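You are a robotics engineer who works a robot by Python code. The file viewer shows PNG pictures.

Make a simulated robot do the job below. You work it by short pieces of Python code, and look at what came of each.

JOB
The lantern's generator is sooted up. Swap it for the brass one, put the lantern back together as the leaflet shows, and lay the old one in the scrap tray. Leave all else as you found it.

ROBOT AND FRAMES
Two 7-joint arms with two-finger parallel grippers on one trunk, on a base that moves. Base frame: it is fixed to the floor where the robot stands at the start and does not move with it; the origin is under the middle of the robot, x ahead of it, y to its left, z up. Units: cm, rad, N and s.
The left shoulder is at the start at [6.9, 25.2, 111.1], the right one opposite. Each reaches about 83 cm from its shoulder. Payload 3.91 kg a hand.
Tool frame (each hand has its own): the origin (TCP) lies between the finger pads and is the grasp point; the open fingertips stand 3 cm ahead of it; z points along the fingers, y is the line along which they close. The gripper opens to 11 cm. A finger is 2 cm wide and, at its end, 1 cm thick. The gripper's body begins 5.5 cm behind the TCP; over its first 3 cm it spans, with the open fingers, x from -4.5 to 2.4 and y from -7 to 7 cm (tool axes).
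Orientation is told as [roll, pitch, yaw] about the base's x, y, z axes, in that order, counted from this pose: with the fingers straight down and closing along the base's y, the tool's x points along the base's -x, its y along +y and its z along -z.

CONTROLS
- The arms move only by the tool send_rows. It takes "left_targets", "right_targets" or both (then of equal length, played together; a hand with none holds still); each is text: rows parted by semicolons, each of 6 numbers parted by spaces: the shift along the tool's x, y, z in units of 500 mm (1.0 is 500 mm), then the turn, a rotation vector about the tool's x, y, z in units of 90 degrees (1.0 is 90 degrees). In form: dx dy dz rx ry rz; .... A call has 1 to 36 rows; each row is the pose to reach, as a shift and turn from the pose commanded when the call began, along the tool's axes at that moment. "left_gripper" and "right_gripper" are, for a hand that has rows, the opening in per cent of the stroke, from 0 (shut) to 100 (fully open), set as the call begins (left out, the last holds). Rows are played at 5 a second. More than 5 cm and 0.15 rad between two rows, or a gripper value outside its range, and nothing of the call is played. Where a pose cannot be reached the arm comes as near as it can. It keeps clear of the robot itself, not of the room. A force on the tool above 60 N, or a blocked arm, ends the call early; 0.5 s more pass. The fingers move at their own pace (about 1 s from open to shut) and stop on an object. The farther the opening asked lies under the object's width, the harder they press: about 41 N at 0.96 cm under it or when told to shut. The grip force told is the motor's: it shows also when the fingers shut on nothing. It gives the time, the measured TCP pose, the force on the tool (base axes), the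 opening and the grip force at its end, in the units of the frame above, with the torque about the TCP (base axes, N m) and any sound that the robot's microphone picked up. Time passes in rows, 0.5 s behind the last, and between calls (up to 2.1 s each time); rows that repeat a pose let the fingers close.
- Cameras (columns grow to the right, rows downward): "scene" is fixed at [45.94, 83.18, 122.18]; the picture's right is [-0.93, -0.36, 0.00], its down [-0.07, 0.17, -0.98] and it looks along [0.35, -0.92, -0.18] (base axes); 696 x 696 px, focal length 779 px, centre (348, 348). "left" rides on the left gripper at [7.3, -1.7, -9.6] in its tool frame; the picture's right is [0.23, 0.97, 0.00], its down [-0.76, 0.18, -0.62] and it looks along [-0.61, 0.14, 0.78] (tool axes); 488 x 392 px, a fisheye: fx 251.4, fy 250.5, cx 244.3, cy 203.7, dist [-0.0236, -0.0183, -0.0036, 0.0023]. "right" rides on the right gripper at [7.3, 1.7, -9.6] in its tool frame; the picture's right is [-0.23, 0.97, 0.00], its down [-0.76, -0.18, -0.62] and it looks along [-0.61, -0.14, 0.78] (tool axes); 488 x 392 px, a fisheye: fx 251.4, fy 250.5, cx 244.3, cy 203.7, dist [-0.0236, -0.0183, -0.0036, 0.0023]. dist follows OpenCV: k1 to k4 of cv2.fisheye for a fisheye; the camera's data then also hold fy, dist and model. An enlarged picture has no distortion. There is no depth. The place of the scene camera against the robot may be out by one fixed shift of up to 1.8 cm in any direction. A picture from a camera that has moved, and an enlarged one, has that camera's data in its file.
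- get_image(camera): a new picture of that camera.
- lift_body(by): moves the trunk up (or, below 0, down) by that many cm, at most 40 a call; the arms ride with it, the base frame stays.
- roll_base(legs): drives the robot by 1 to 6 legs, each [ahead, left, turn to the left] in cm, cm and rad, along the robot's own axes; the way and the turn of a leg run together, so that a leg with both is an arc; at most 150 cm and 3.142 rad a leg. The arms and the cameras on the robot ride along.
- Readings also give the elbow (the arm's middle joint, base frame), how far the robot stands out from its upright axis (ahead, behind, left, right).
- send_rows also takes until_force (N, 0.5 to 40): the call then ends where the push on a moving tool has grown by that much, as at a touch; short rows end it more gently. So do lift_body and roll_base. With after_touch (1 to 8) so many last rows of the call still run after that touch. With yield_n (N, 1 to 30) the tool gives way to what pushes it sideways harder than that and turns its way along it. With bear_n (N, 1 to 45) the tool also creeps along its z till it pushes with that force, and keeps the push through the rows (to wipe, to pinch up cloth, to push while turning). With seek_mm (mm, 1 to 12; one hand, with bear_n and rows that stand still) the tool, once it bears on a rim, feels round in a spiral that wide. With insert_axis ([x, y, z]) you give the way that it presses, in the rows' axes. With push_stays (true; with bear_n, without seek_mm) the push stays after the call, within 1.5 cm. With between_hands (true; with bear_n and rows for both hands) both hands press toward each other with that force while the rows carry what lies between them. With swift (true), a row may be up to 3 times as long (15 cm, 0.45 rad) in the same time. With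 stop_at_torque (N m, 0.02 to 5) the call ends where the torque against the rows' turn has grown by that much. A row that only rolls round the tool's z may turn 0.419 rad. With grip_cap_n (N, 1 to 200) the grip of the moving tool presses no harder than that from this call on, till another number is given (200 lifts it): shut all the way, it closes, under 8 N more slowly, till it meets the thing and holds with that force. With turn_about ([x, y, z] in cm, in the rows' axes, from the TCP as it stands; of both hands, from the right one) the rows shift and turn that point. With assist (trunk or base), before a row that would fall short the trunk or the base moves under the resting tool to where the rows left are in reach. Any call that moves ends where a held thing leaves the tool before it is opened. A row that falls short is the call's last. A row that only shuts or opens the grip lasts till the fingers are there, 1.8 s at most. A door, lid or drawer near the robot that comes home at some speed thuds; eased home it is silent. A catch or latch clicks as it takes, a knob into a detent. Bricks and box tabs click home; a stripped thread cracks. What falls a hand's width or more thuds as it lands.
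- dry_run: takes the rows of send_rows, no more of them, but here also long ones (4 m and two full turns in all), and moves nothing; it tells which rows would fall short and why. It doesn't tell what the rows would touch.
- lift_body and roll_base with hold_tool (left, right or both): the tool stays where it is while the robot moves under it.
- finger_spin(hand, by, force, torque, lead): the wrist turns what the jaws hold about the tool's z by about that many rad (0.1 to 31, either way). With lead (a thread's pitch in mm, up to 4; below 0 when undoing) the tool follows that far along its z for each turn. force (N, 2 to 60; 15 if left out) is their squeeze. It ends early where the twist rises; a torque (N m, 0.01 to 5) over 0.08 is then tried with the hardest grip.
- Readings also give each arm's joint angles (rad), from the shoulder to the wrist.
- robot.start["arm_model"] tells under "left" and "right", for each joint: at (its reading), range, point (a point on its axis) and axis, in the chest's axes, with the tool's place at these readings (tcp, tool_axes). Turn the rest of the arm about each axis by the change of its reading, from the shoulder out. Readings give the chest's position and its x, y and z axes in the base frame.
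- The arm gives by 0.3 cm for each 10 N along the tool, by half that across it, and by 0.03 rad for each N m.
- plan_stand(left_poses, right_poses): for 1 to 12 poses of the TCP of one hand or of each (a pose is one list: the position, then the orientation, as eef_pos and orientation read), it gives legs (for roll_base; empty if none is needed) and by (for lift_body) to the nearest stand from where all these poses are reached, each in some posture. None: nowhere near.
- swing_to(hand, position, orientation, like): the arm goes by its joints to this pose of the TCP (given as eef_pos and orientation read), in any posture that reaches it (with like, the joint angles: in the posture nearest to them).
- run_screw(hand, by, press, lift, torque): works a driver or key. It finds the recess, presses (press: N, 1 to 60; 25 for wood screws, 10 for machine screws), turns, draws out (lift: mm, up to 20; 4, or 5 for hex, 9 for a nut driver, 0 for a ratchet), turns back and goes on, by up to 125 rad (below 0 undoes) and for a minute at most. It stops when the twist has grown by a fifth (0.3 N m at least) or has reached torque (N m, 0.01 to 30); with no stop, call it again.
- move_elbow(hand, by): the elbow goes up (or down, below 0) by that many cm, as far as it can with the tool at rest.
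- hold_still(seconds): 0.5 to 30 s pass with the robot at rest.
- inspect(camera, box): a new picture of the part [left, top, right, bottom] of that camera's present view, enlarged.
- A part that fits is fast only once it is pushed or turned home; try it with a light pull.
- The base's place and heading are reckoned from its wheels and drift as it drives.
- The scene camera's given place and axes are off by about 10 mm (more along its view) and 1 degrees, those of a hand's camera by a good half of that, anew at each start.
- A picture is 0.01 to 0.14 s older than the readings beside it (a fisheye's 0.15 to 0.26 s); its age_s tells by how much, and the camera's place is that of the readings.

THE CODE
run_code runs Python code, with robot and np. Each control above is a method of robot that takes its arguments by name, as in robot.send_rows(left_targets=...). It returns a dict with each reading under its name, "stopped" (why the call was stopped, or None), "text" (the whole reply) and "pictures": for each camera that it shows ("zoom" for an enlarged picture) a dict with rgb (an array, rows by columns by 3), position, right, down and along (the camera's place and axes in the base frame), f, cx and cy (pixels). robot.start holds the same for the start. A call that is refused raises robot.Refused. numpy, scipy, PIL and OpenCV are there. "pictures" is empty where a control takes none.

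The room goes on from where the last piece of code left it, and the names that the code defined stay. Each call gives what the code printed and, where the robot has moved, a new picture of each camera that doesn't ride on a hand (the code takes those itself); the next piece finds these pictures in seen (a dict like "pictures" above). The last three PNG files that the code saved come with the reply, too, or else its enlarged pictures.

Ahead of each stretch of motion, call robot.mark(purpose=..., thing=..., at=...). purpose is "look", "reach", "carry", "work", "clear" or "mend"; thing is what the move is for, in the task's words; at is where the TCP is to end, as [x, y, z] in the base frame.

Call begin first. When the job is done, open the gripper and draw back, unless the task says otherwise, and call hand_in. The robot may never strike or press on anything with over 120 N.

Request:
begin()

```text
The code runs in /workdir/runs/start0.
time_s: 0.0
left_eef_pos: [34.02, 13.45, 114.05]
left_orientation: [-0.001, 0.001, 0.002]
left_contact_force: [0.2, -0.1, -0.7]
left_wrist_torque: [-0.01, -0.01, 0.0]
left_opening: 11.0
left_grasp_force: 0.0
left_joint angles: [2.611, 0.661, -1.405, 2.112, 2.197, -1.751, 1.546]
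left_elbow: [30.7, 43.32, 125.88]
right_eef_pos: [26.55, -13.58, 114.69]
right_orientation: [0.0, 0.0, 0.0]
right_contact_force: [-0.4, 0.2, 0.0]
right_wrist_torque: [0.0, 0.03, 0.02]
right_opening: 11.03
right_grasp_force: 0.0
right_joint angles: [2.274, 0.49, -0.86, 2.281, -0.855, 2.011, -1.119]
right_elbow: [36.69, -38.79, 119.03]
trunk travel left (down, up): [-37.5, 13.9]
robot x, y, heading: [0.0, -0.24, 0.004]
stands out: [44.1, 30.0, 50.0, 46.4]
chest position: [5.25, 0.01, 112.09]
chest axes: [[0.8749, 0.0, -0.4843], [0.0, 1.0, 0.0], [0.4843, 0.0, 0.8749]]
at 0 s; pictures: scene
```

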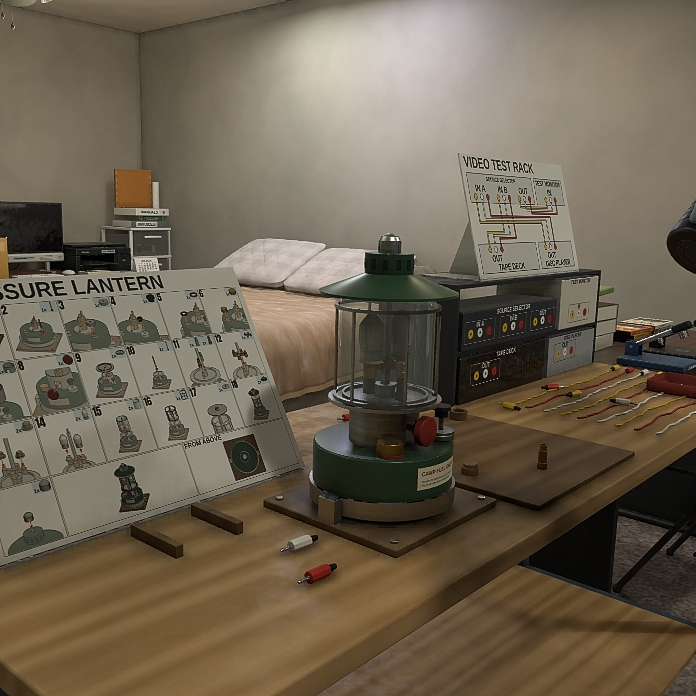

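```python
import os, json
from PIL import Image
print(os.getcwd())
print(robot.start.keys())
print(robot.start['text'])
print(robot.start['arm_model'])
def save(p,name):
    Image.fromarray(np.asarray(p['rgb']).astype(np.uint8)).save(name)
for c in ['left','right']:
    r=robot.get_image(camera=c)
    p=r['pictures'][c]
    print({k:v for k,v in p.items() if k!='rgb'})
    save(p,c+'0.png')
r=robot.inspect(camera='scene',box=[0,250,320,570])
print(r['text'])
save(r['pictures']['zoom'],'leaf0.png')
print({k:v for k,v in r['pictures']['zoom'].items() if k!='rgb'})
```

```text
/workdir/runs/start0
dict_keys(['stopped', 'text', 'time_s', 'left_eef_pos', 'left_orientation', 'left_contact_force', 'left_wrist_torque', 'left_opening', 'left_grasp_force', 'left_joint angles', 'left_elbow', 'right_eef_pos', 'right_orientation', 'right_contact_force', 'right_wrist_torque', 'right_opening', 'right_grasp_force', 'right_joint angles', 'right_elbow', 'trunk travel left (down, up)', 'robot x, y, heading', 'stands out', 'chest position', 'chest axes', 'pictures', 'arm_model'])
time_s: 0.0
left_eef_pos: [34.02, 13.45, 114.05]
left_orientation: [-0.001, 0.001, 0.002]
left_contact_force: [0.2, -0.1, -0.7]
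left_wrist_torque: [-0.01, -0.01, 0.0]
left_opening: 11.0
left_grasp_force: 0.0
left_joint angles: [2.611, 0.661, -1.405, 2.112, 2.197, -1.751, 1.546]
left_elbow: [30.7, 43.32, 125.88]
right_eef_pos: [26.55, -13.58, 114.69]
right_orientation: [0.0, 0.0, 0.0]
right_contact_force: [-0.4, 0.2, 0.0]
right_wrist_torque: [0.0, 0.03, 0.02]
right_opening: 11.03
right_grasp_force: 0.0
right_joint angles: [2.274, 0.49, -0.86, 2.281, -0.855, 2.011, -1.119]
right_elbow: [36.69, -38.79, 119.03]
trunk travel left (down, up): [-37.5, 13.9]
robot x, y, heading: [0.0, -0.24, 0.004]
stands out: [44.1, 30.0, 50.0, 46.4]
chest position: [5.25, 0.01, 112.09]
chest axes: [[0.8749, 0.0, -0.4843], [0.0, 1.0, 0.0], [0.4843, 0.0, 0.8749]]
{'left': {'at': [2.61066, 0.66235, -1.40412, 2.11167, 2.19772, -1.75109, 1.54584], 'range': [[-1.15192, 2.96706], [-0.40143, 2.56563], [-2.56563, 2.56563], [0.03491, 2.51327], [-2.86234, 2.86234], [-2.00713, 2.00713], [-3.00197, 3.00197]], 'point': [[2.0, 18.2, 0.0], [2.0, 25.2, 0.0], [5.99, 31.34, 6.79], [15.78, 43.33, 24.45], [16.42, 34.05, 28.81], [15.06, 13.51, 32.37], [17.73, 13.5, 27.55]], 'axis': [[0.0, -1.0, 0.0], [-0.8624, 0.0, 0.5063], [-0.3992, -0.615, -0.68], [0.9021, -0.1308, -0.4113], [0.065, 0.9833, -0.1702], [-0.8747, -0.026, -0.4839], [-0.4841, 0.0011, 0.875]], 'slides': [False, False, False, False, False, False, False], 'tcp': [24.26, 13.49, 15.74], 'tool_axes': [[-0.875, -0.001, -0.4841], [-0.0004, 1.0, -0.0014], [0.4841, -0.0011, -0.875]]}, 'right': {'at': [2.27347, 0.48974, -0.8601, 2.28132, -0.85608, 2.00992, -1.11841], 'range': [[-1.15192, 2.96706], [-0.40143, 2.56563], [-2.56563, 2.56563], [0.03491, 2.51327], [-2.86234, 2.86234], [-2.00713, 2.00713], [-3.00197, 3.00197]], 'point': [[2.0, -18.2, 0.0], [2.0, -25.2, 0.0], [8.72, -29.9, 5.69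], [23.96, -38.85, 21.17], [19.77, -30.61, 25.66], [8.23, -13.61, 29.42], [10.89, -13.61, 24.61]], 'axis': [[0.0, -1.0, 0.0], [0.6463, 0.0, -0.7631], [0.6734, -0.4704, 0.5703], [-0.724, -0.5756, 0.38], [-0.5525, 0.8138, 0.18], [-0.7864, -0.4374, -0.4361], [0.4848, 0.0003, -0.8746]], 'slides': [False, False, False, False, False, False, False], 'tcp': [17.44, -13.6, 12.8], 'tool_axes': [[-0.8746, -0.0003, -0.4848], [-0.0004, 1.0, 0.0001], [0.4848, 0.0003, -0.8746]]}}
{'position': array([ 26.64,  11.81, 123.57]), 'right': array([-2.278e-01,  9.737e-01, -1.000e-04]), 'down': array([0.7623, 0.1784, 0.6221]), 'along': array([ 0.6058,  0.1417, -0.7829]), 'f': 251.4, 'cx': 244.3, 'cy': 203.7, 'fy': 250.5, 'dist': array([-0.0236, -0.0183, -0.0036,  0.0023]), 'model': 'fisheye', 'age_s': 0.176}
{'position': array([ 19.2 , -11.82, 124.43]), 'right': array([0.2269, 0.9739, 0.0017]), 'down': array([ 0.7618, -0.1786,  0.6227]), 'along': array([ 0.6067, -0.14  , -0.7825]), 'f': 251.4, 'cx': 244.3, 'cy': 203.7, 'fy': 250.5, 'dist': array([-0.0236, -0.0183, -0.0036,  0.0023]), 'model': 'fisheye', 'age_s': 0.21}
2.17 times; it has an f, cx and cy of its own
{'position': array([ 45.94,  83.18, 122.18]), 'right': array([-0.9347, -0.3555,  0.    ]), 'down': array([-0.0653,  0.1717, -0.983 ]), 'along': array([ 0.3494, -0.9188, -0.1837]), 'f': 1694.7, 'cx': 756.9, 'cy': 213.2, 'age_s': 0.108}
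at 0 s; pictures: left0.png, right0.png, leaf0.png
```

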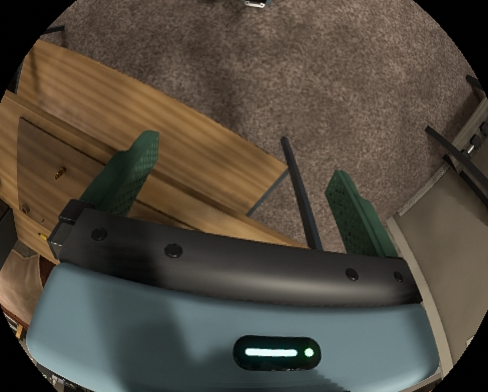

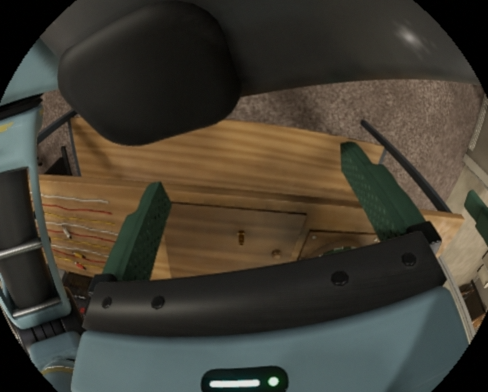

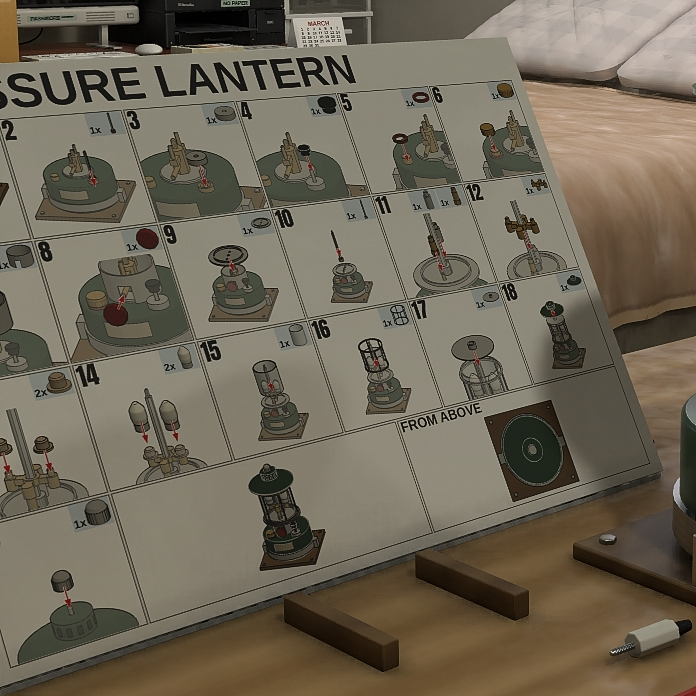

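```python
def zoom(cam,box,name):
    r=robot.inspect(camera=cam,box=box)
    p=r['pictures']['zoom']
    save(p,name)
    return p
z1=zoom('scene',[160,325,290,455],'z1.png')
z2=zoom('scene',[0,390,130,520],'z2.png')
z3=zoom('scene',[100,370,230,500],'z3.png')
```

```text
at 0 s; pictures: z1.png, z2.png, z3.png
```

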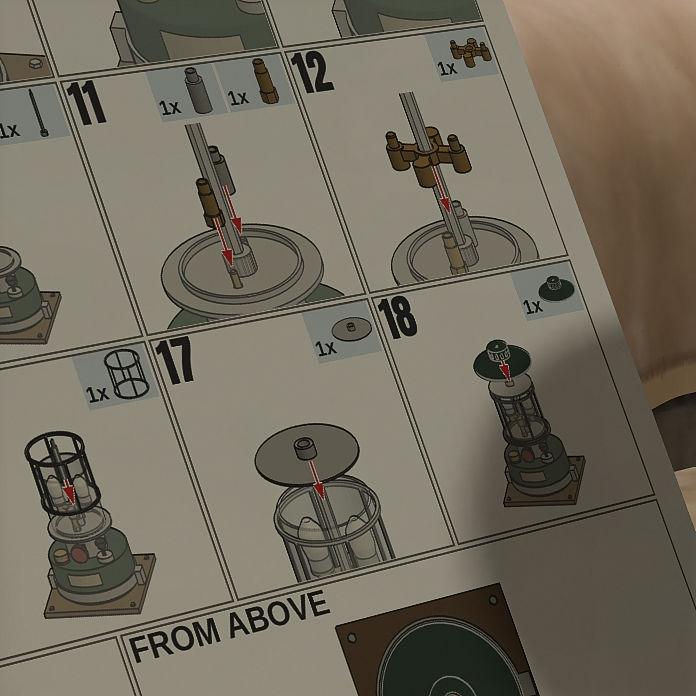

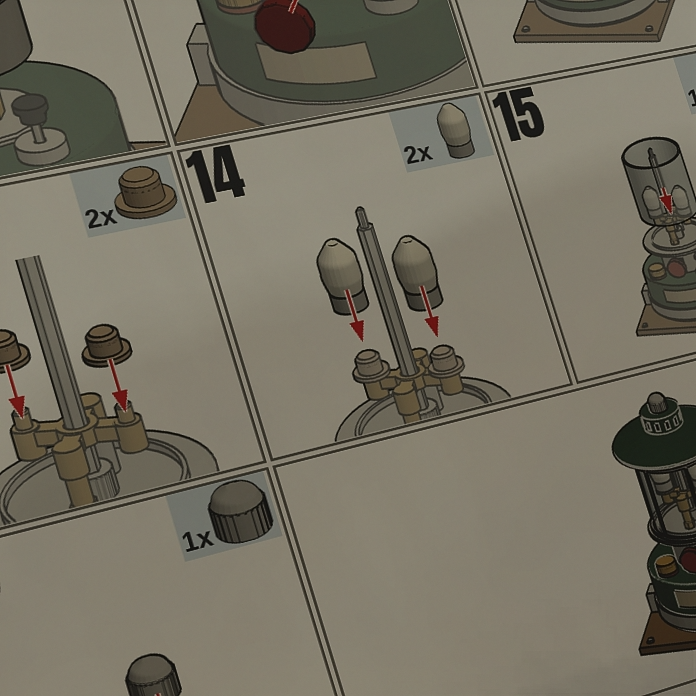

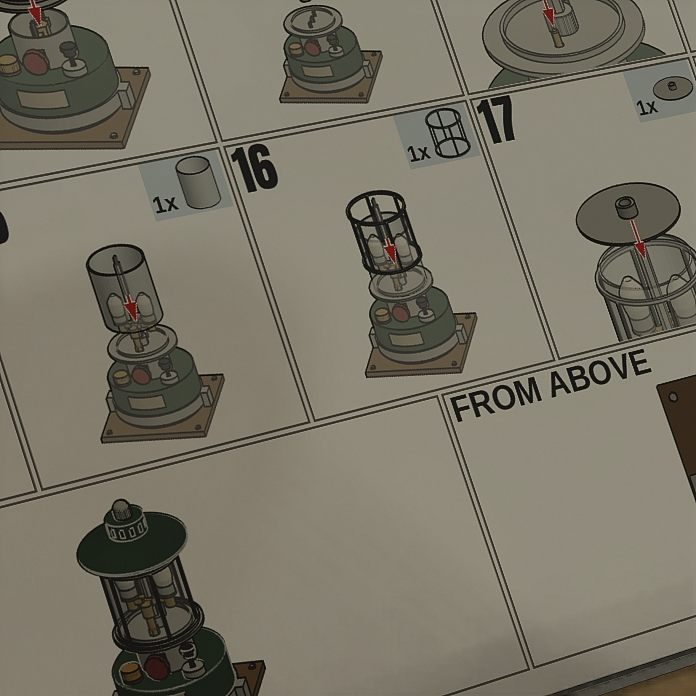

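```python
z4=zoom('scene',[290,220,480,410],'z4.png')
z5=zoom('scene',[290,350,500,560],'z5.png')
z6=zoom('scene',[430,360,650,580],'z6.png')
```

```text
at 0 s; pictures: z4.png, z5.png, z6.png
```

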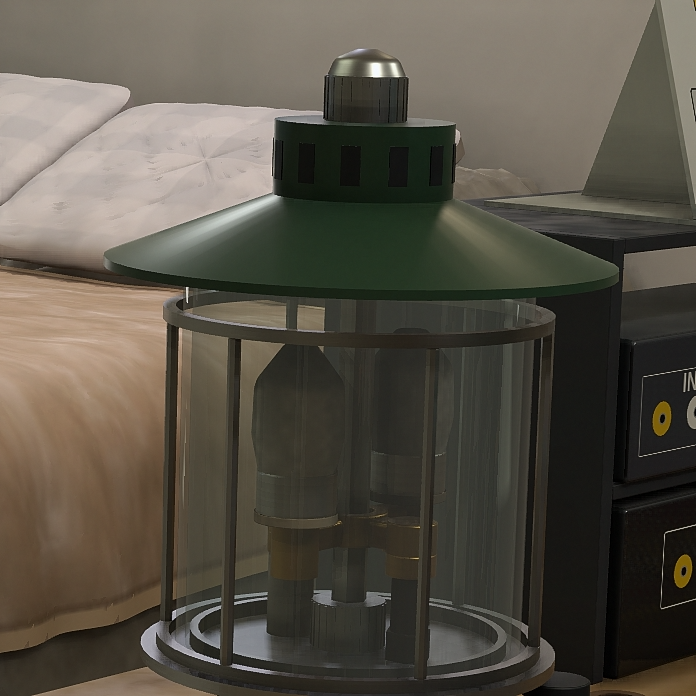

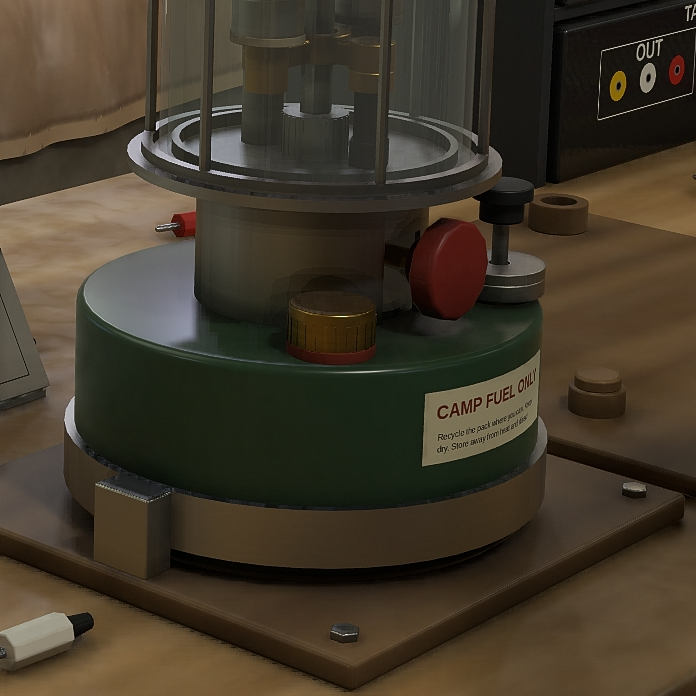

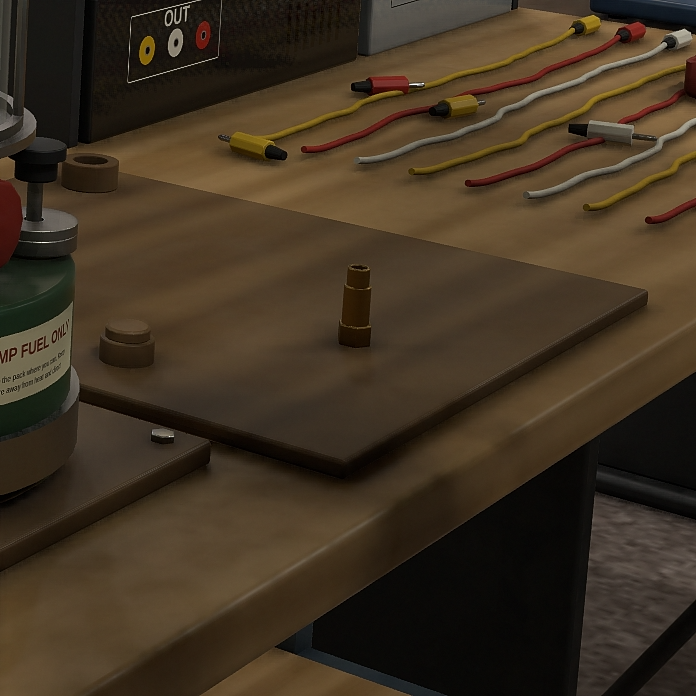

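```python
z7=zoom('right',[130,140,430,330],'z7.png')
z8=zoom('left',[0,80,180,300],'z8.png')
z9=zoom('scene',[546,300,696,450],'z9.png')
```

```text
at 0 s; pictures: z7.png, z8.png, z9.png
```

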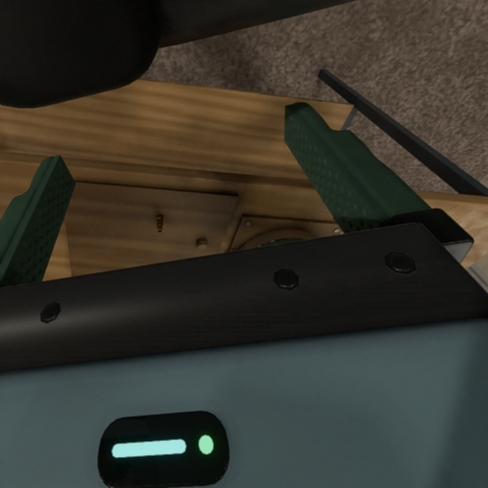

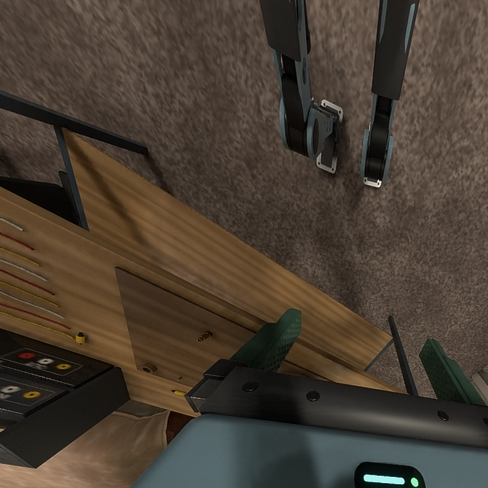

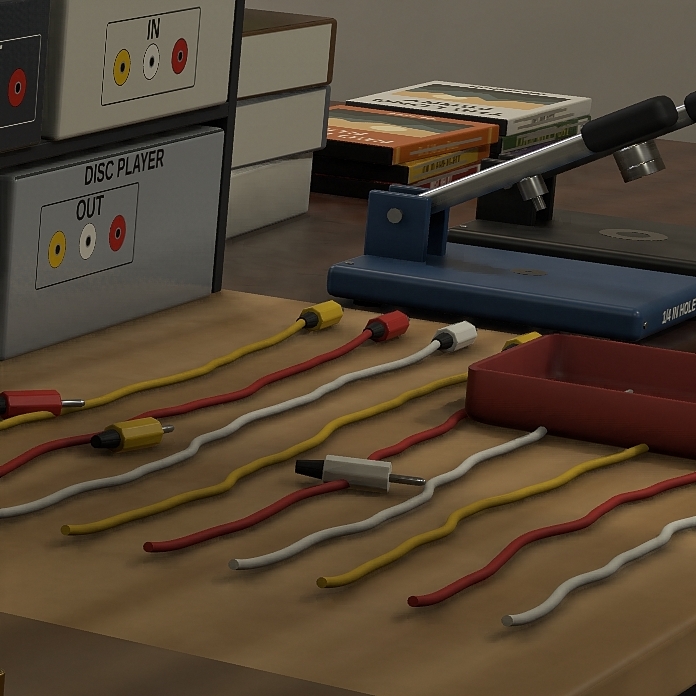

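```python
za=zoom('scene',[0,280,130,410],'za.png')
zb=zoom('scene',[120,275,250,405],'zb.png')
zc=zoom('scene',[330,300,446,416],'zc.png')
```

```text
at 0 s; pictures: za.png, zb.png, zc.png
```

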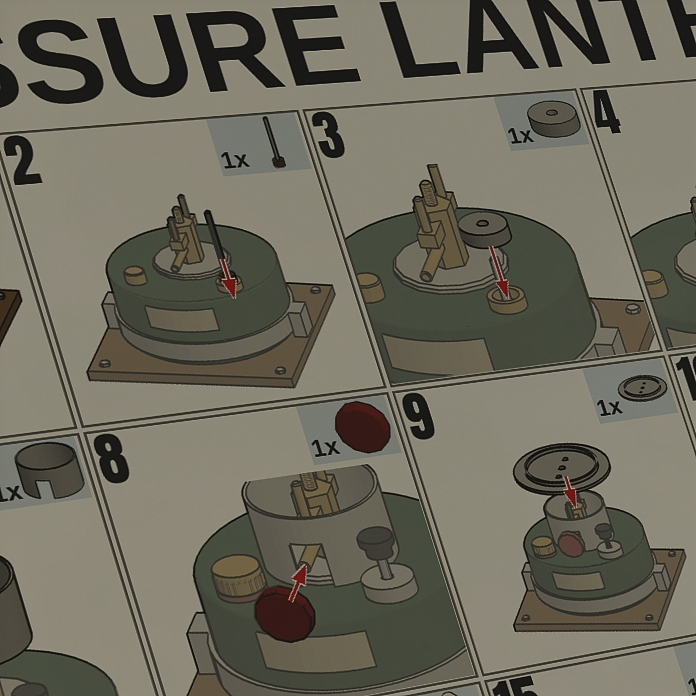

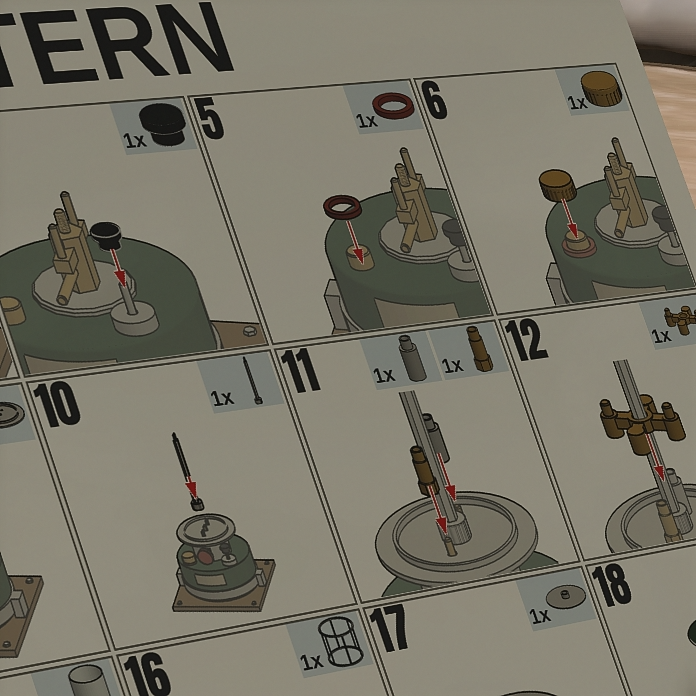

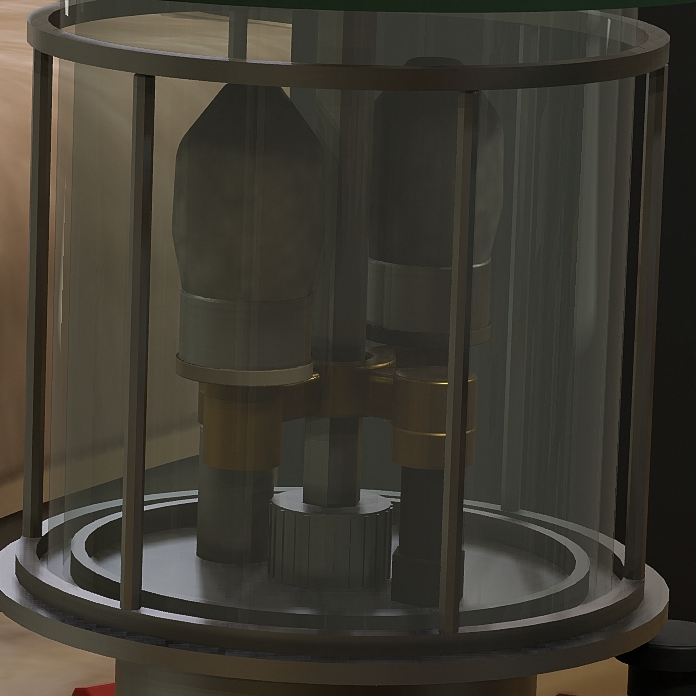

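```python
import cv2
from scipy.spatial.transform import Rotation as Rot
np.set_printoptions(precision=2,suppress=True,linewidth=150)
def ray(p,u,v):
    f=p['f']; fy=p.get('fy',f)
    x=(u-p['cx'])/f; y=(v-p['cy'])/fy
    if p.get('model')=='fisheye':
        td=np.hypot(x,y); k=p['dist']; t=td
        for _ in range(30):
            t=td/(1+k[0]*t**2+k[1]*t**4+k[2]*t**6+k[3]*t**8)
        s=np.sin(t)/max(td,1e-9)
        d=np.array([x*s,y*s,np.cos(t)])
    else:
        d=np.array([x,y,1.])
    w=d[0]*np.array(p['right'])+d[1]*np.array(p['down'])+d[2]*np.array(p['along'])
    return np.array(p['position'],float),w/np.linalg.norm(w)
def proj(p,X):
    X=np.atleast_2d(np.array(X,float))-np.array(p['position'])
    M=np.array([p['right'],p['down'],p['along']]).T
    c=np.linalg.solve(M,X.T).T
    f=p['f']; fy=p.get('fy',f)
    if p.get('model')=='fisheye':
        r=np.hypot(c[:,0],c[:,1]); t=np.arctan2(r,c[:,2]); k=p['dist']
        td=t*(1+k[0]*t**2+k[1]*t**4+k[2]*t**6+k[3]*t**8)
        s=td/np.maximum(r,1e-9)
        return np.stack([p['cx']+f*c[:,0]*s,p['cy']+fy*c[:,1]*s],1)
    return np.stack([p['cx']+f*c[:,0]/c[:,2],p['cy']+fy*c[:,1]/c[:,2]],1)
def tri(obs):
    A=np.zeros((3,3)); b=np.zeros(3); rs=[ray(*o) for o in obs]
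    for o,d in rs:
        M=np.eye(3)-np.outer(d,d); A+=M; b+=M@o
    X=np.linalg.solve(A,b)
    return X,np.array([np.linalg.norm(np.cross(X-o,d)) for o,d in rs])
def onz(p,u,v,z):
    o,d=ray(p,u,v); return o+d*(z-o[2])/d[2]
S0=robot.get_image(camera='scene')['pictures']['scene']
print('gen',tri([(z6,355,310),(z7,160,222),(z8,205,337)]))
print('board corner near right',tri([(z6,647,291),(z8,116,267)]))
print('board corner near left',tri([(z6,346,463),(z7,238,196)]))
print('ring',tri([(z6,90,161),(z8,150,370)]))
print('peg',tri([(z6,127,326),(z7,202,243)]))
print('lantern board corner',tri([(z5,684,495),(z7,243,215)]))
```

```text
gen (array([ 56.66, -21.22,  87.4 ]), array([0.84, 0.18, 0.82]))
board corner near right (array([ 44.84, -35.8 ,  85.09]), array([0.95, 0.95]))
board corner near left (array([55.42, -6.85, 86.23]), array([0.56, 0.56]))
ring (array([ 73.03, -41.52,  86.98]), array([1.01, 1.01]))
peg (array([ 65.33, -14.71,  87.53]), array([0.91, 0.91]))
lantern board corner (array([60.35, -6.32, 86.43]), array([0.75, 0.75]))
at 0 s; pictures: none, as the robot has not moved
```

```python
def ortho(p,z,x0,x1,y0,y1,s=6,grid=10):
    xs=np.arange(x1,x0,-1/s); ys=np.arange(y1,y0,-1/s)
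    Y,X=np.meshgrid(ys,xs)
    P=np.stack([X.ravel(),Y.ravel(),np.full(X.size,z)],1)
    uv=proj(p,P).reshape(X.shape+(2,)).astype(np.float32)
    im=cv2.remap(np.asarray(p['rgb']).astype(np.uint8),uv[...,0],uv[...,1],cv2.INTER_CUBIC)
    im=np.ascontiguousarray(im)
    if grid:
        for x in np.arange(np.ceil(x0/grid)*grid,x1,grid):
            r=int((x1-x)*s); cv2.line(im,(0,r),(im.shape[1],r),(0,255,255),1); cv2.putText(im,'%g'%x,(2,r-2),0,0.4,(255,255,0),1)
        for y in np.arange(np.ceil(y0/grid)*grid,y1,grid):
            c=int((y1-y)*s); cv2.line(im,(c,0),(c,im.shape[0]),(0,255,255),1); cv2.putText(im,'%g'%y,(c+2,12),0,0.4,(255,255,0),1)
    return im
Image.fromarray(ortho(S0,85,10,125,-110,60,6)).save('o1.png')
L0=robot.get_image(camera='left')['pictures']['left']; R0=robot.get_image(camera='right')['pictures']['right']
Image.fromarray(ortho(L0,85,10,125,-110,60,6)).save('o2.png')
Image.fromarray(ortho(R0,85,10,125,-110,60,6)).save('o3.png')
```

```text
at 0 s; pictures: o1.png, o2.png, o3.png
```

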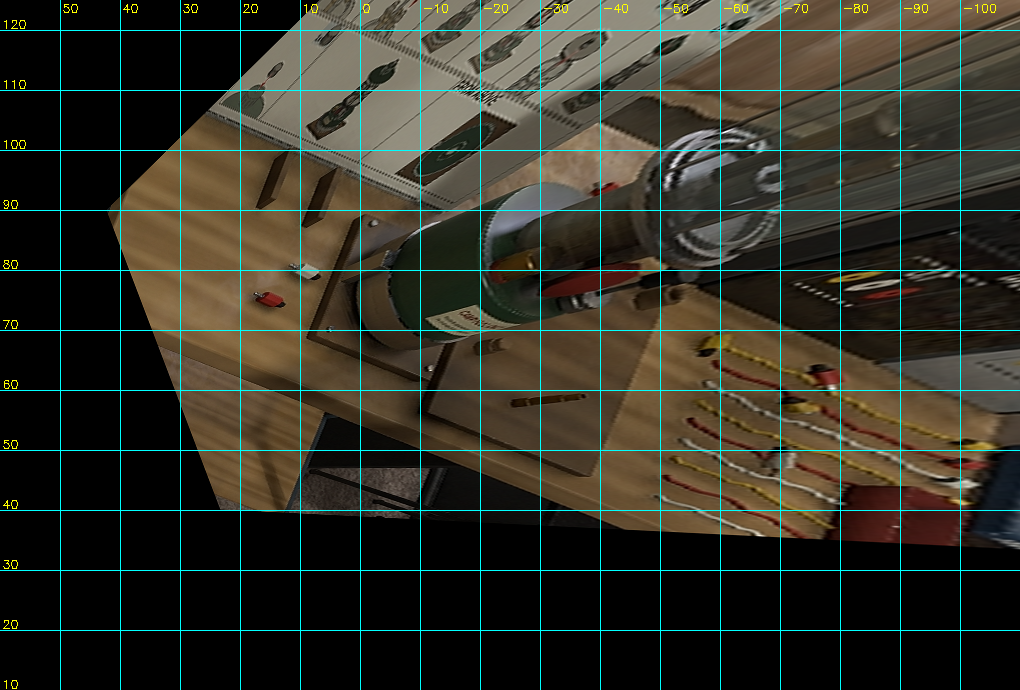

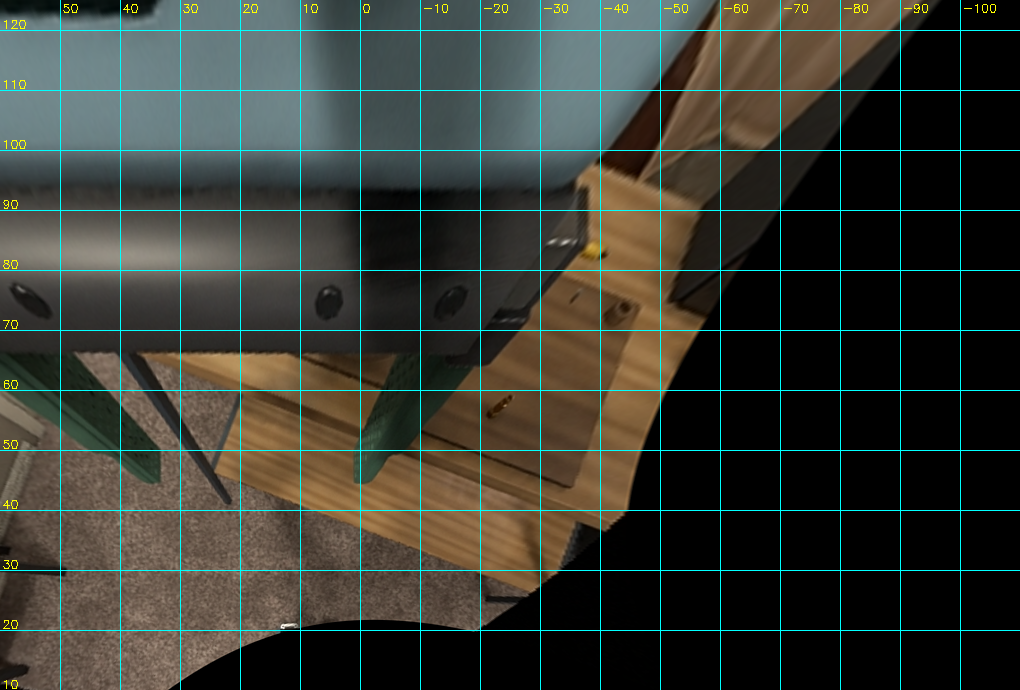

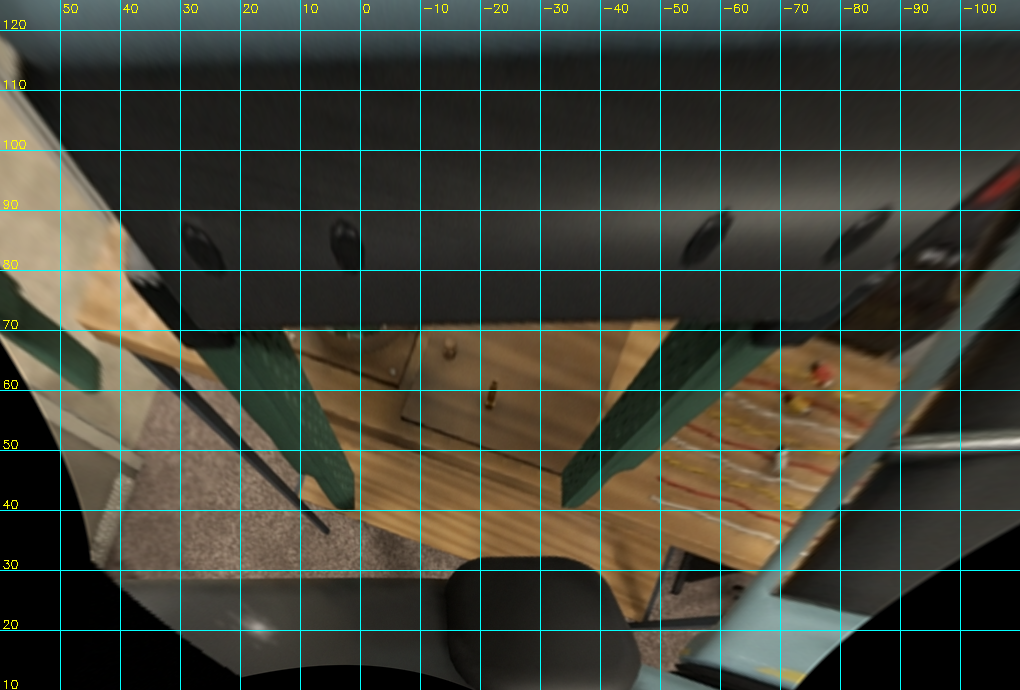

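```python
print('shelf FL',tri([(L0,288,170),(R0,385,148)]))
print('shelf FR',tri([(L0,37,42),(R0,72,118)]))
for z in [70,73,76]:
    print(z,onz(S0,520,565,z),onz(S0,696,618,z),onz(L0,37,42,z),onz(L0,288,170,z),onz(R0,385,148,z),onz(R0,72,118,z))
save(L0,'a.png');
Image.fromarray(cv2.resize(np.asarray(L0['rgb']).astype(np.uint8),None,fx=2,fy=2,interpolation=cv2.INTER_CUBIC)).save('L0.png')
Image.fromarray(cv2.resize(np.asarray(R0['rgb']).astype(np.uint8),None,fx=2,fy=2,interpolation=cv2.INTER_CUBIC)).save('R0.png')
zz=zoom('right',[0,120,130,300],'z10.png')
```

```text
shelf FL (array([78.08, 44.45, 25.82]), array([0.44, 0.44]))
shelf FR (array([  28.1 , -136.06,  -17.55]), array([0.08, 0.08]))
70 [ 60.19 -25.12  70.  ] [ 36.92 -18.14  70.  ] [ 27.22 -44.34  70.  ] [55.1  29.68 70.  ] [51.42 19.24 70.  ] [ 22.58 -59.43  70.  ]
73 [ 59.37 -18.89  73.  ] [ 37.43 -12.31  73.  ] [ 27.19 -41.2   73.  ] [53.5  28.68 73.  ] [49.65 17.53 73.  ] [ 22.4  -56.81  73.  ]
76 [ 58.55 -12.67  76.  ] [37.95 -6.49 76.  ] [ 27.16 -38.05  76.  ] [51.91 27.68 76.  ] [47.87 15.82 76.  ] [ 22.21 -54.19  76.  ]
at 0 s; pictures: L0.png, R0.png, z10.png
```

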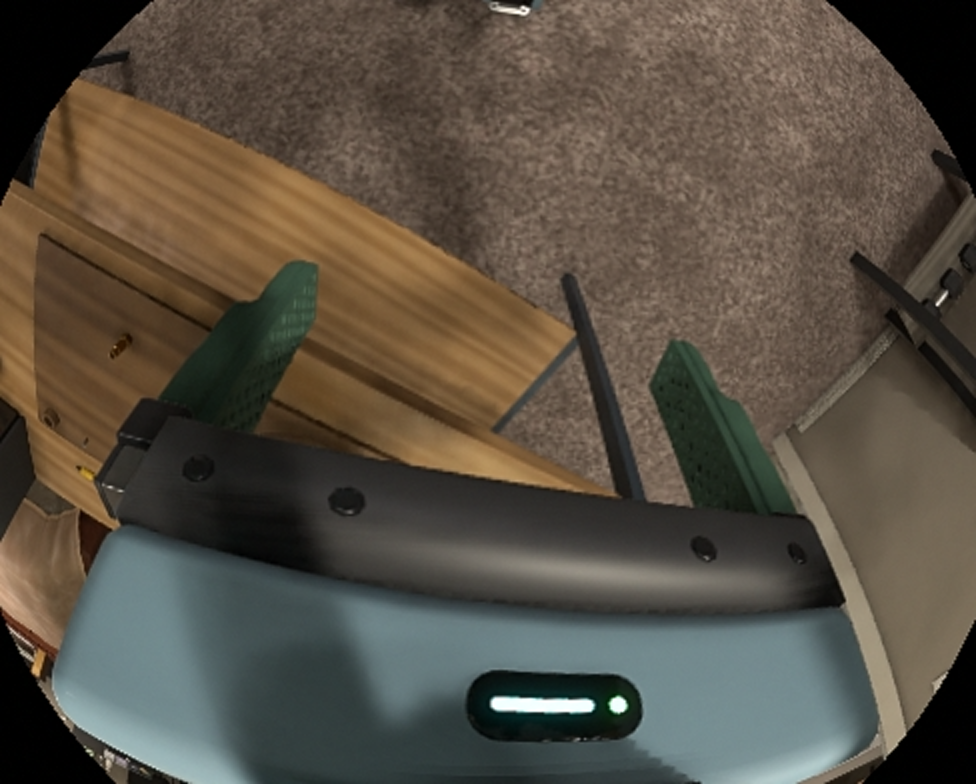

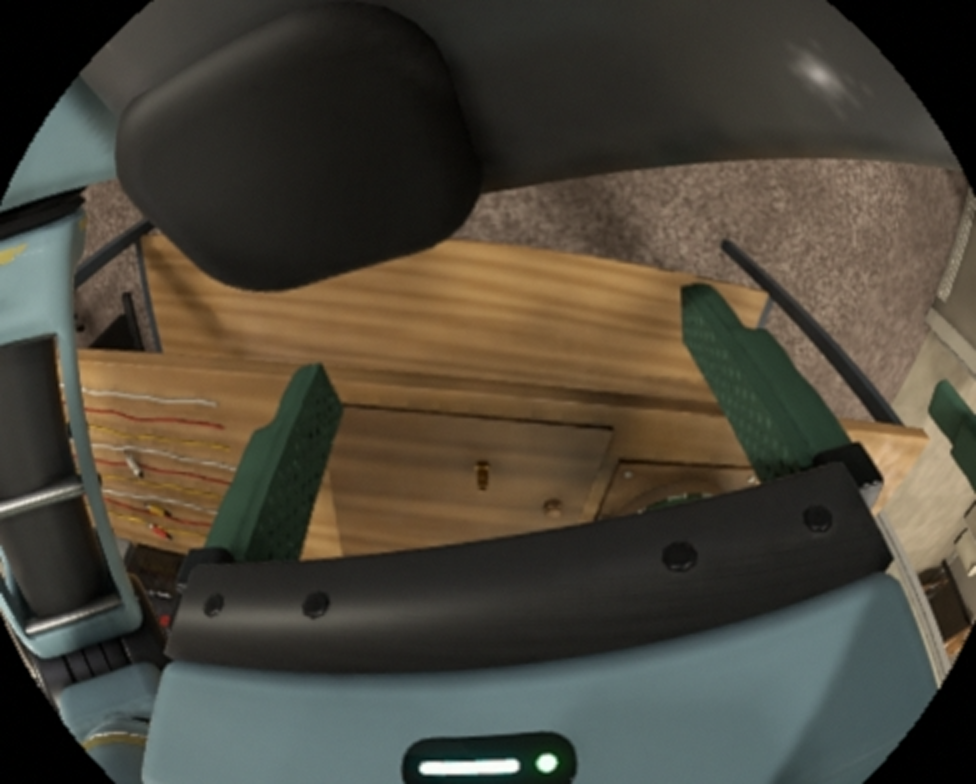

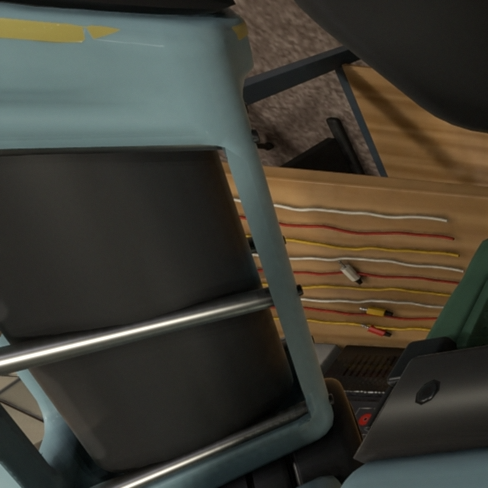

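```python
R00=np.diag([-1.,1.,-1.])
def o2R(o): return Rot.from_euler('xyz',o).as_matrix()@R00
def R2o(R): return Rot.from_matrix(R@R00).as_euler('xyz')
ST={'r':robot.start}
def upd(r):
    ST['r']=r; return r
def pose(h):
    r=ST['r']; return np.array(r[h+'_eef_pos'],float),o2R(r[h+'_orientation'])
robot.mark(purpose='reach',thing="the lantern's top nut",at=[34,13.5,127])
r=upd(robot.lift_body(by=13))
print(r['text'])
```

```text
time_s: 2.2
left_eef_pos: [34.19, 13.43, 126.86]
left_orientation: [-0.005, 0.004, 0.001]
left_contact_force: [0.2, -0.3, 0.3]
left_wrist_torque: [-0.03, 0.02, -0.04]
left_opening: 11.0
left_grasp_force: 0.0
left_joint angles: [2.012, 0.597, -1.222, 1.963, 1.998, -1.927, 1.487]
left_elbow: [29.05, 41.47, 133.74]
right_eef_pos: [26.75, -13.53, 127.66]
right_orientation: [0.0, 0.001, 0.0]
right_contact_force: [0.8, -0.2, 0.1]
right_wrist_torque: [0.04, 0.03, 0.02]
right_opening: 11.03
right_grasp_force: 0.1
right_joint angles: [1.922, 0.555, -0.988, 2.168, -1.012, 2.012, -1.354]
right_elbow: [30.09, -40.63, 131.88]
trunk travel left (down, up): [-50.5, 0.9]
robot x, y, heading: [0.01, -0.24, 0.004]
stands out: [39.2, 28.0, 48.7, 48.1]
chest position: [-0.66, 0.06, 125.47]
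chest axes: [[0.9858, 0.0, -0.1679], [0.0, 1.0, -0.0001], [0.1679, 0.0001, 0.9858]]
at 2 s; pictures: scene
```

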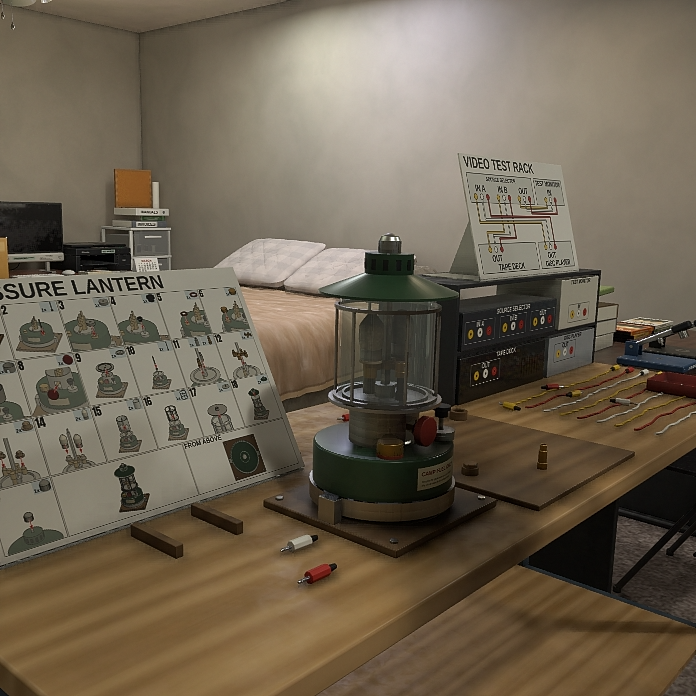

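```python
from scipy.optimize import least_squares
L1=robot.get_image(camera='left')['pictures']['left']; R1=robot.get_image(camera='right')['pictures']['right']
AM=robot.start['arm_model']
def rodr(a,t):
    K=np.array([[0,-a[2],a[1]],[a[2],0,-a[0]],[-a[1],a[0],0]])
    return np.eye(3)+np.sin(t)*K+(1-np.cos(t))*K@K
def fk_chest(h,q,pts=False):
    m=AM[h]; R=np.eye(3); t=np.zeros(3); P=[]
    for i in range(7):
        a=np.array(m['axis'][i]); a=a/np.linalg.norm(a); p=np.array(m['point'][i])
        P.append(R@p+t)
        Ri=rodr(a,q[i]-m['at'][i]); t=t+R@(p-Ri@p); R=R@Ri
    out=(R@np.array(m['tcp'])+t, R@np.array(m['tool_axes']).T)
    return out+(np.array(P),) if pts else out
def chest(r=None):
    r=r or ST['r']; return np.array(r['chest position'],float),np.array(r['chest axes'],float).T
def fk(h,q,ch=None):
    c,C=ch or chest(); p,R,P=fk_chest(h,q,True); return c+C@p,C@R,c+P@C.T
for h in ['left','right']:
    p,R,P=fk(h,ST['r'][h+'_joint angles']); print(p,R2o(R),pose(h)[0]); print(P)
def ik(h,p,R,q0,ch=None,w=0.3):
    rg=np.array(AM[h]['range']); mid=rg.mean(1); half=(rg[:,1]-rg[:,0])/2
    def f(q):
        pp,RR,P=fk(h,q,ch)
        return np.concatenate([pp-p,30*Rot.from_matrix(RR@R.T).as_rotvec(),w*((q-mid)/half)**3])
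    s=least_squares(f,np.clip(q0,rg[:,0]+1e-3,rg[:,1]-1e-3),bounds=(rg[:,0],rg[:,1]),max_nfev=60)
    e=np.linalg.norm(s.fun[:6]); marg=np.minimum(s.x-rg[:,0],rg[:,1]-s.x)
    return s.x,e,marg.min()
Image.fromarray(cv2.resize(np.asarray(L1['rgb']).astype(np.uint8),None,fx=2,fy=2,interpolation=cv2.INTER_CUBIC)).save('L1.png')
Image.fromarray(cv2.resize(np.asarray(R1['rgb']).astype(np.uint8),None,fx=2,fy=2,interpolation=cv2.INTER_CUBIC)).save('R1.png')
```

```text
[ 34.19  13.61 126.88] [-0.  0.  0.] [ 34.19  13.43 126.86]
[[  1.31  18.26 125.13]
 [  1.31  25.26 125.13]
 [  9.27  30.87 127.35]
 [ 29.07  41.64 133.95]
 [ 32.55  33.14 138.56]
 [ 34.23  13.65 145.88]
 [ 34.22  13.63 140.37]]
[ 26.72 -13.54 127.67] [-0.  0.  0.] [ 26.75 -13.53 127.66]
[[  1.31 -18.14 125.14]
 [  1.31 -25.14 125.14]
 [  9.65 -30.4  126.68]
 [ 30.13 -40.55 132.14]
 [ 30.85 -31.98 137.76]
 [ 26.78 -13.53 146.67]
 [ 26.76 -13.53 141.18]]
at 2 s; pictures: L1.png, R1.png
```

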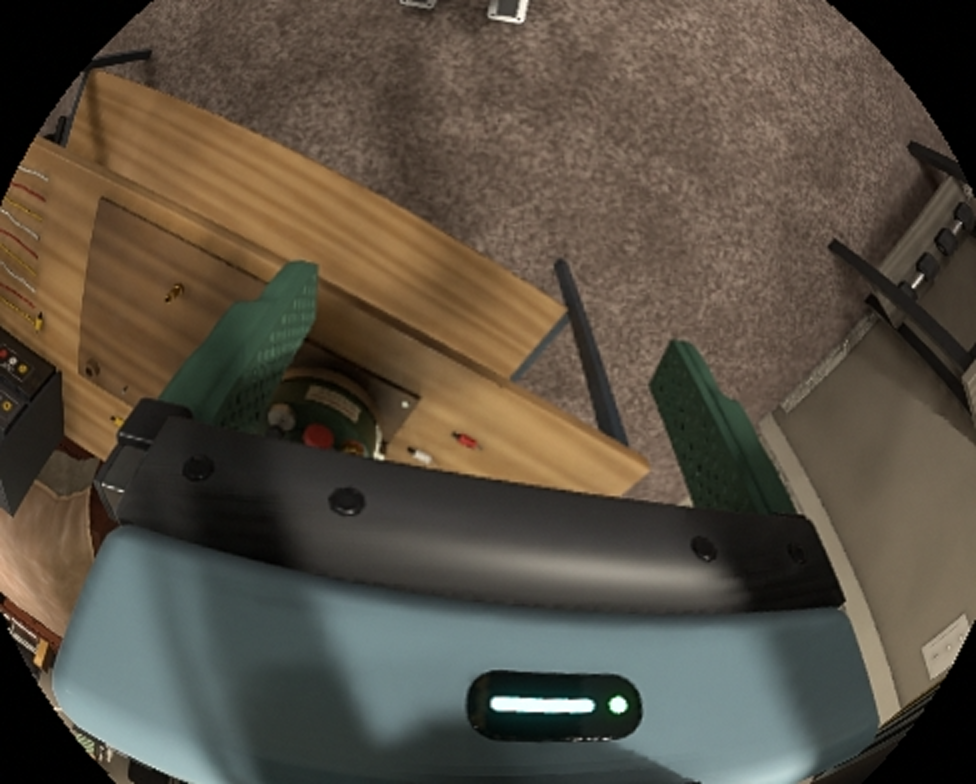

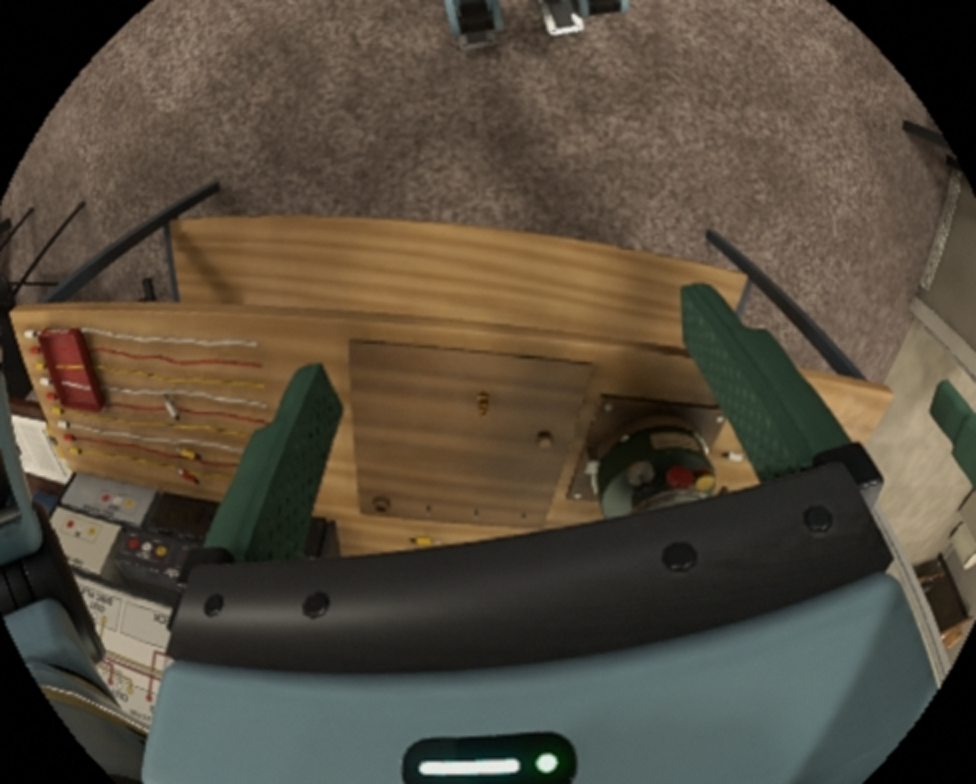

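```python
y1=zoom('right',[0,140,90,240],'y1.png')
y2=zoom('right',[165,150,305,290],'y2.png')
y3=zoom('right',[270,170,380,280],'y3.png')
```

```text
at 2 s; pictures: y1.png, y2.png, y3.png
```

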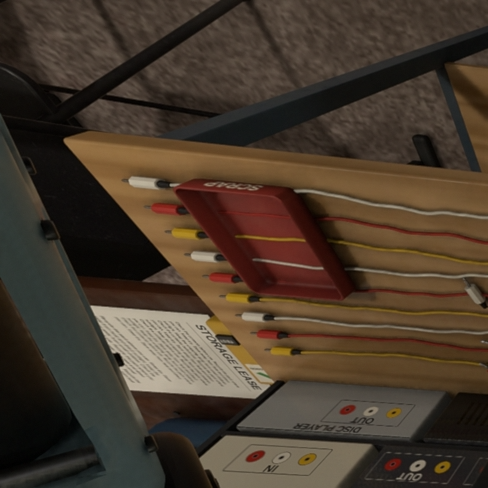

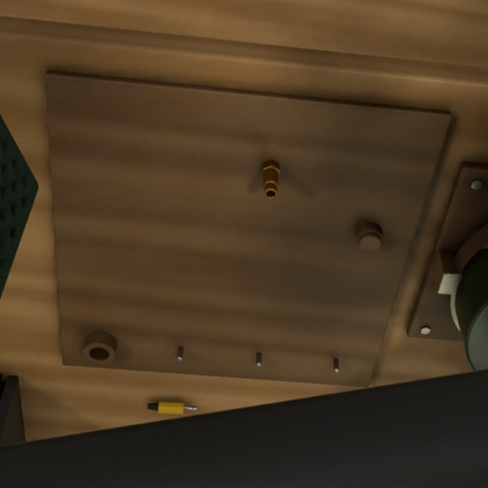

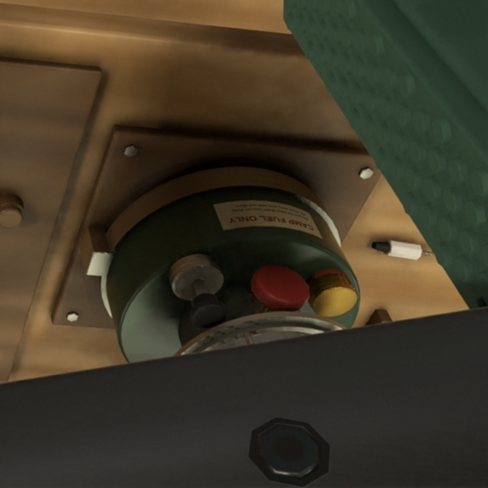

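```python
y4=zoom('left',[120,160,260,260],'y4.png')
for z in [85,86,87]:
    b=[onz(y3,*uv,z) for uv in [(130,151),(366,173),(72,317)]]
    print(z,b,(b[1]+b[2])/2,np.linalg.norm(b[0]-b[1]),np.linalg.norm(b[0]-b[2]),np.arctan2(*(b[1]-b[0])[[1,0]])-np.pi/2)
    c=[onz(y2,*uv,z) for uv in [(47,73),(451,113),(63,365),(368,385)]]
    print(c,np.arctan2(*(c[1]-c[0])[[1,0]])-np.pi/2)
print(tri([(y3,130,151),(z5,633,488)]),tri([(y3,366,173),(z5,344,632)]))
print(tri([(y3,366,173),(L1,404/2,404/2)]))
print('table corner',tri([(R1,891/2,390/2),(L1,649/2,465/2)]))
```

```text
85 [array([63.63, -5.52, 85.  ]), array([69.65, 11.27, 85.  ]), array([ 80.58, -11.71,  85.  ])] [75.12 -0.22 85.  ] 17.838486232458358 18.048353114787414 -0.344756352448355
[array([ 45.72, -35.72,  85.  ]), array([56.08, -6.85, 85.  ]), array([ 77.5 , -47.61,  85.  ]), array([ 87.53, -18.4 ,  85.  ])] -0.3443113699389144
86 [array([62.78, -5.64, 86.  ]), array([68.7 , 10.83, 86.  ]), array([ 79.41, -11.72,  86.  ])] [74.05 -0.44 86.  ] 17.497471393374852 17.703326291717495 -0.3447563524483557
[array([ 45.22, -35.27,  86.  ]), array([55.38, -6.94, 86.  ]), array([ 76.39, -46.93,  86.  ]), array([ 86.23, -18.27,  86.  ])] -0.3443113699389144
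87 [array([61.94, -5.76, 87.  ]), array([67.74, 10.39, 87.  ]), array([ 78.24, -11.72,  87.  ])] [72.99 -0.67 87.  ] 17.156456554291346 17.358299468647584 -0.3447563524483561
[array([ 44.72, -34.81,  87.  ]), array([54.68, -7.04, 87.  ]), array([ 75.28, -46.24,  87.  ]), array([ 84.93, -18.15,  87.  ])] -0.3443113699389144
(array([62.36, -5.77, 87.01]), array([0.33, 0.33])) (array([68.18, 10.39, 87.22]), array([0.47, 0.47]))
(array([66.79, 10.1 , 87.62]), array([0.26, 0.26]))
table corner (array([72.38, 47.48, 84.32]), array([0.01, 0.01]))
at 2 s; pictures: y4.png
```

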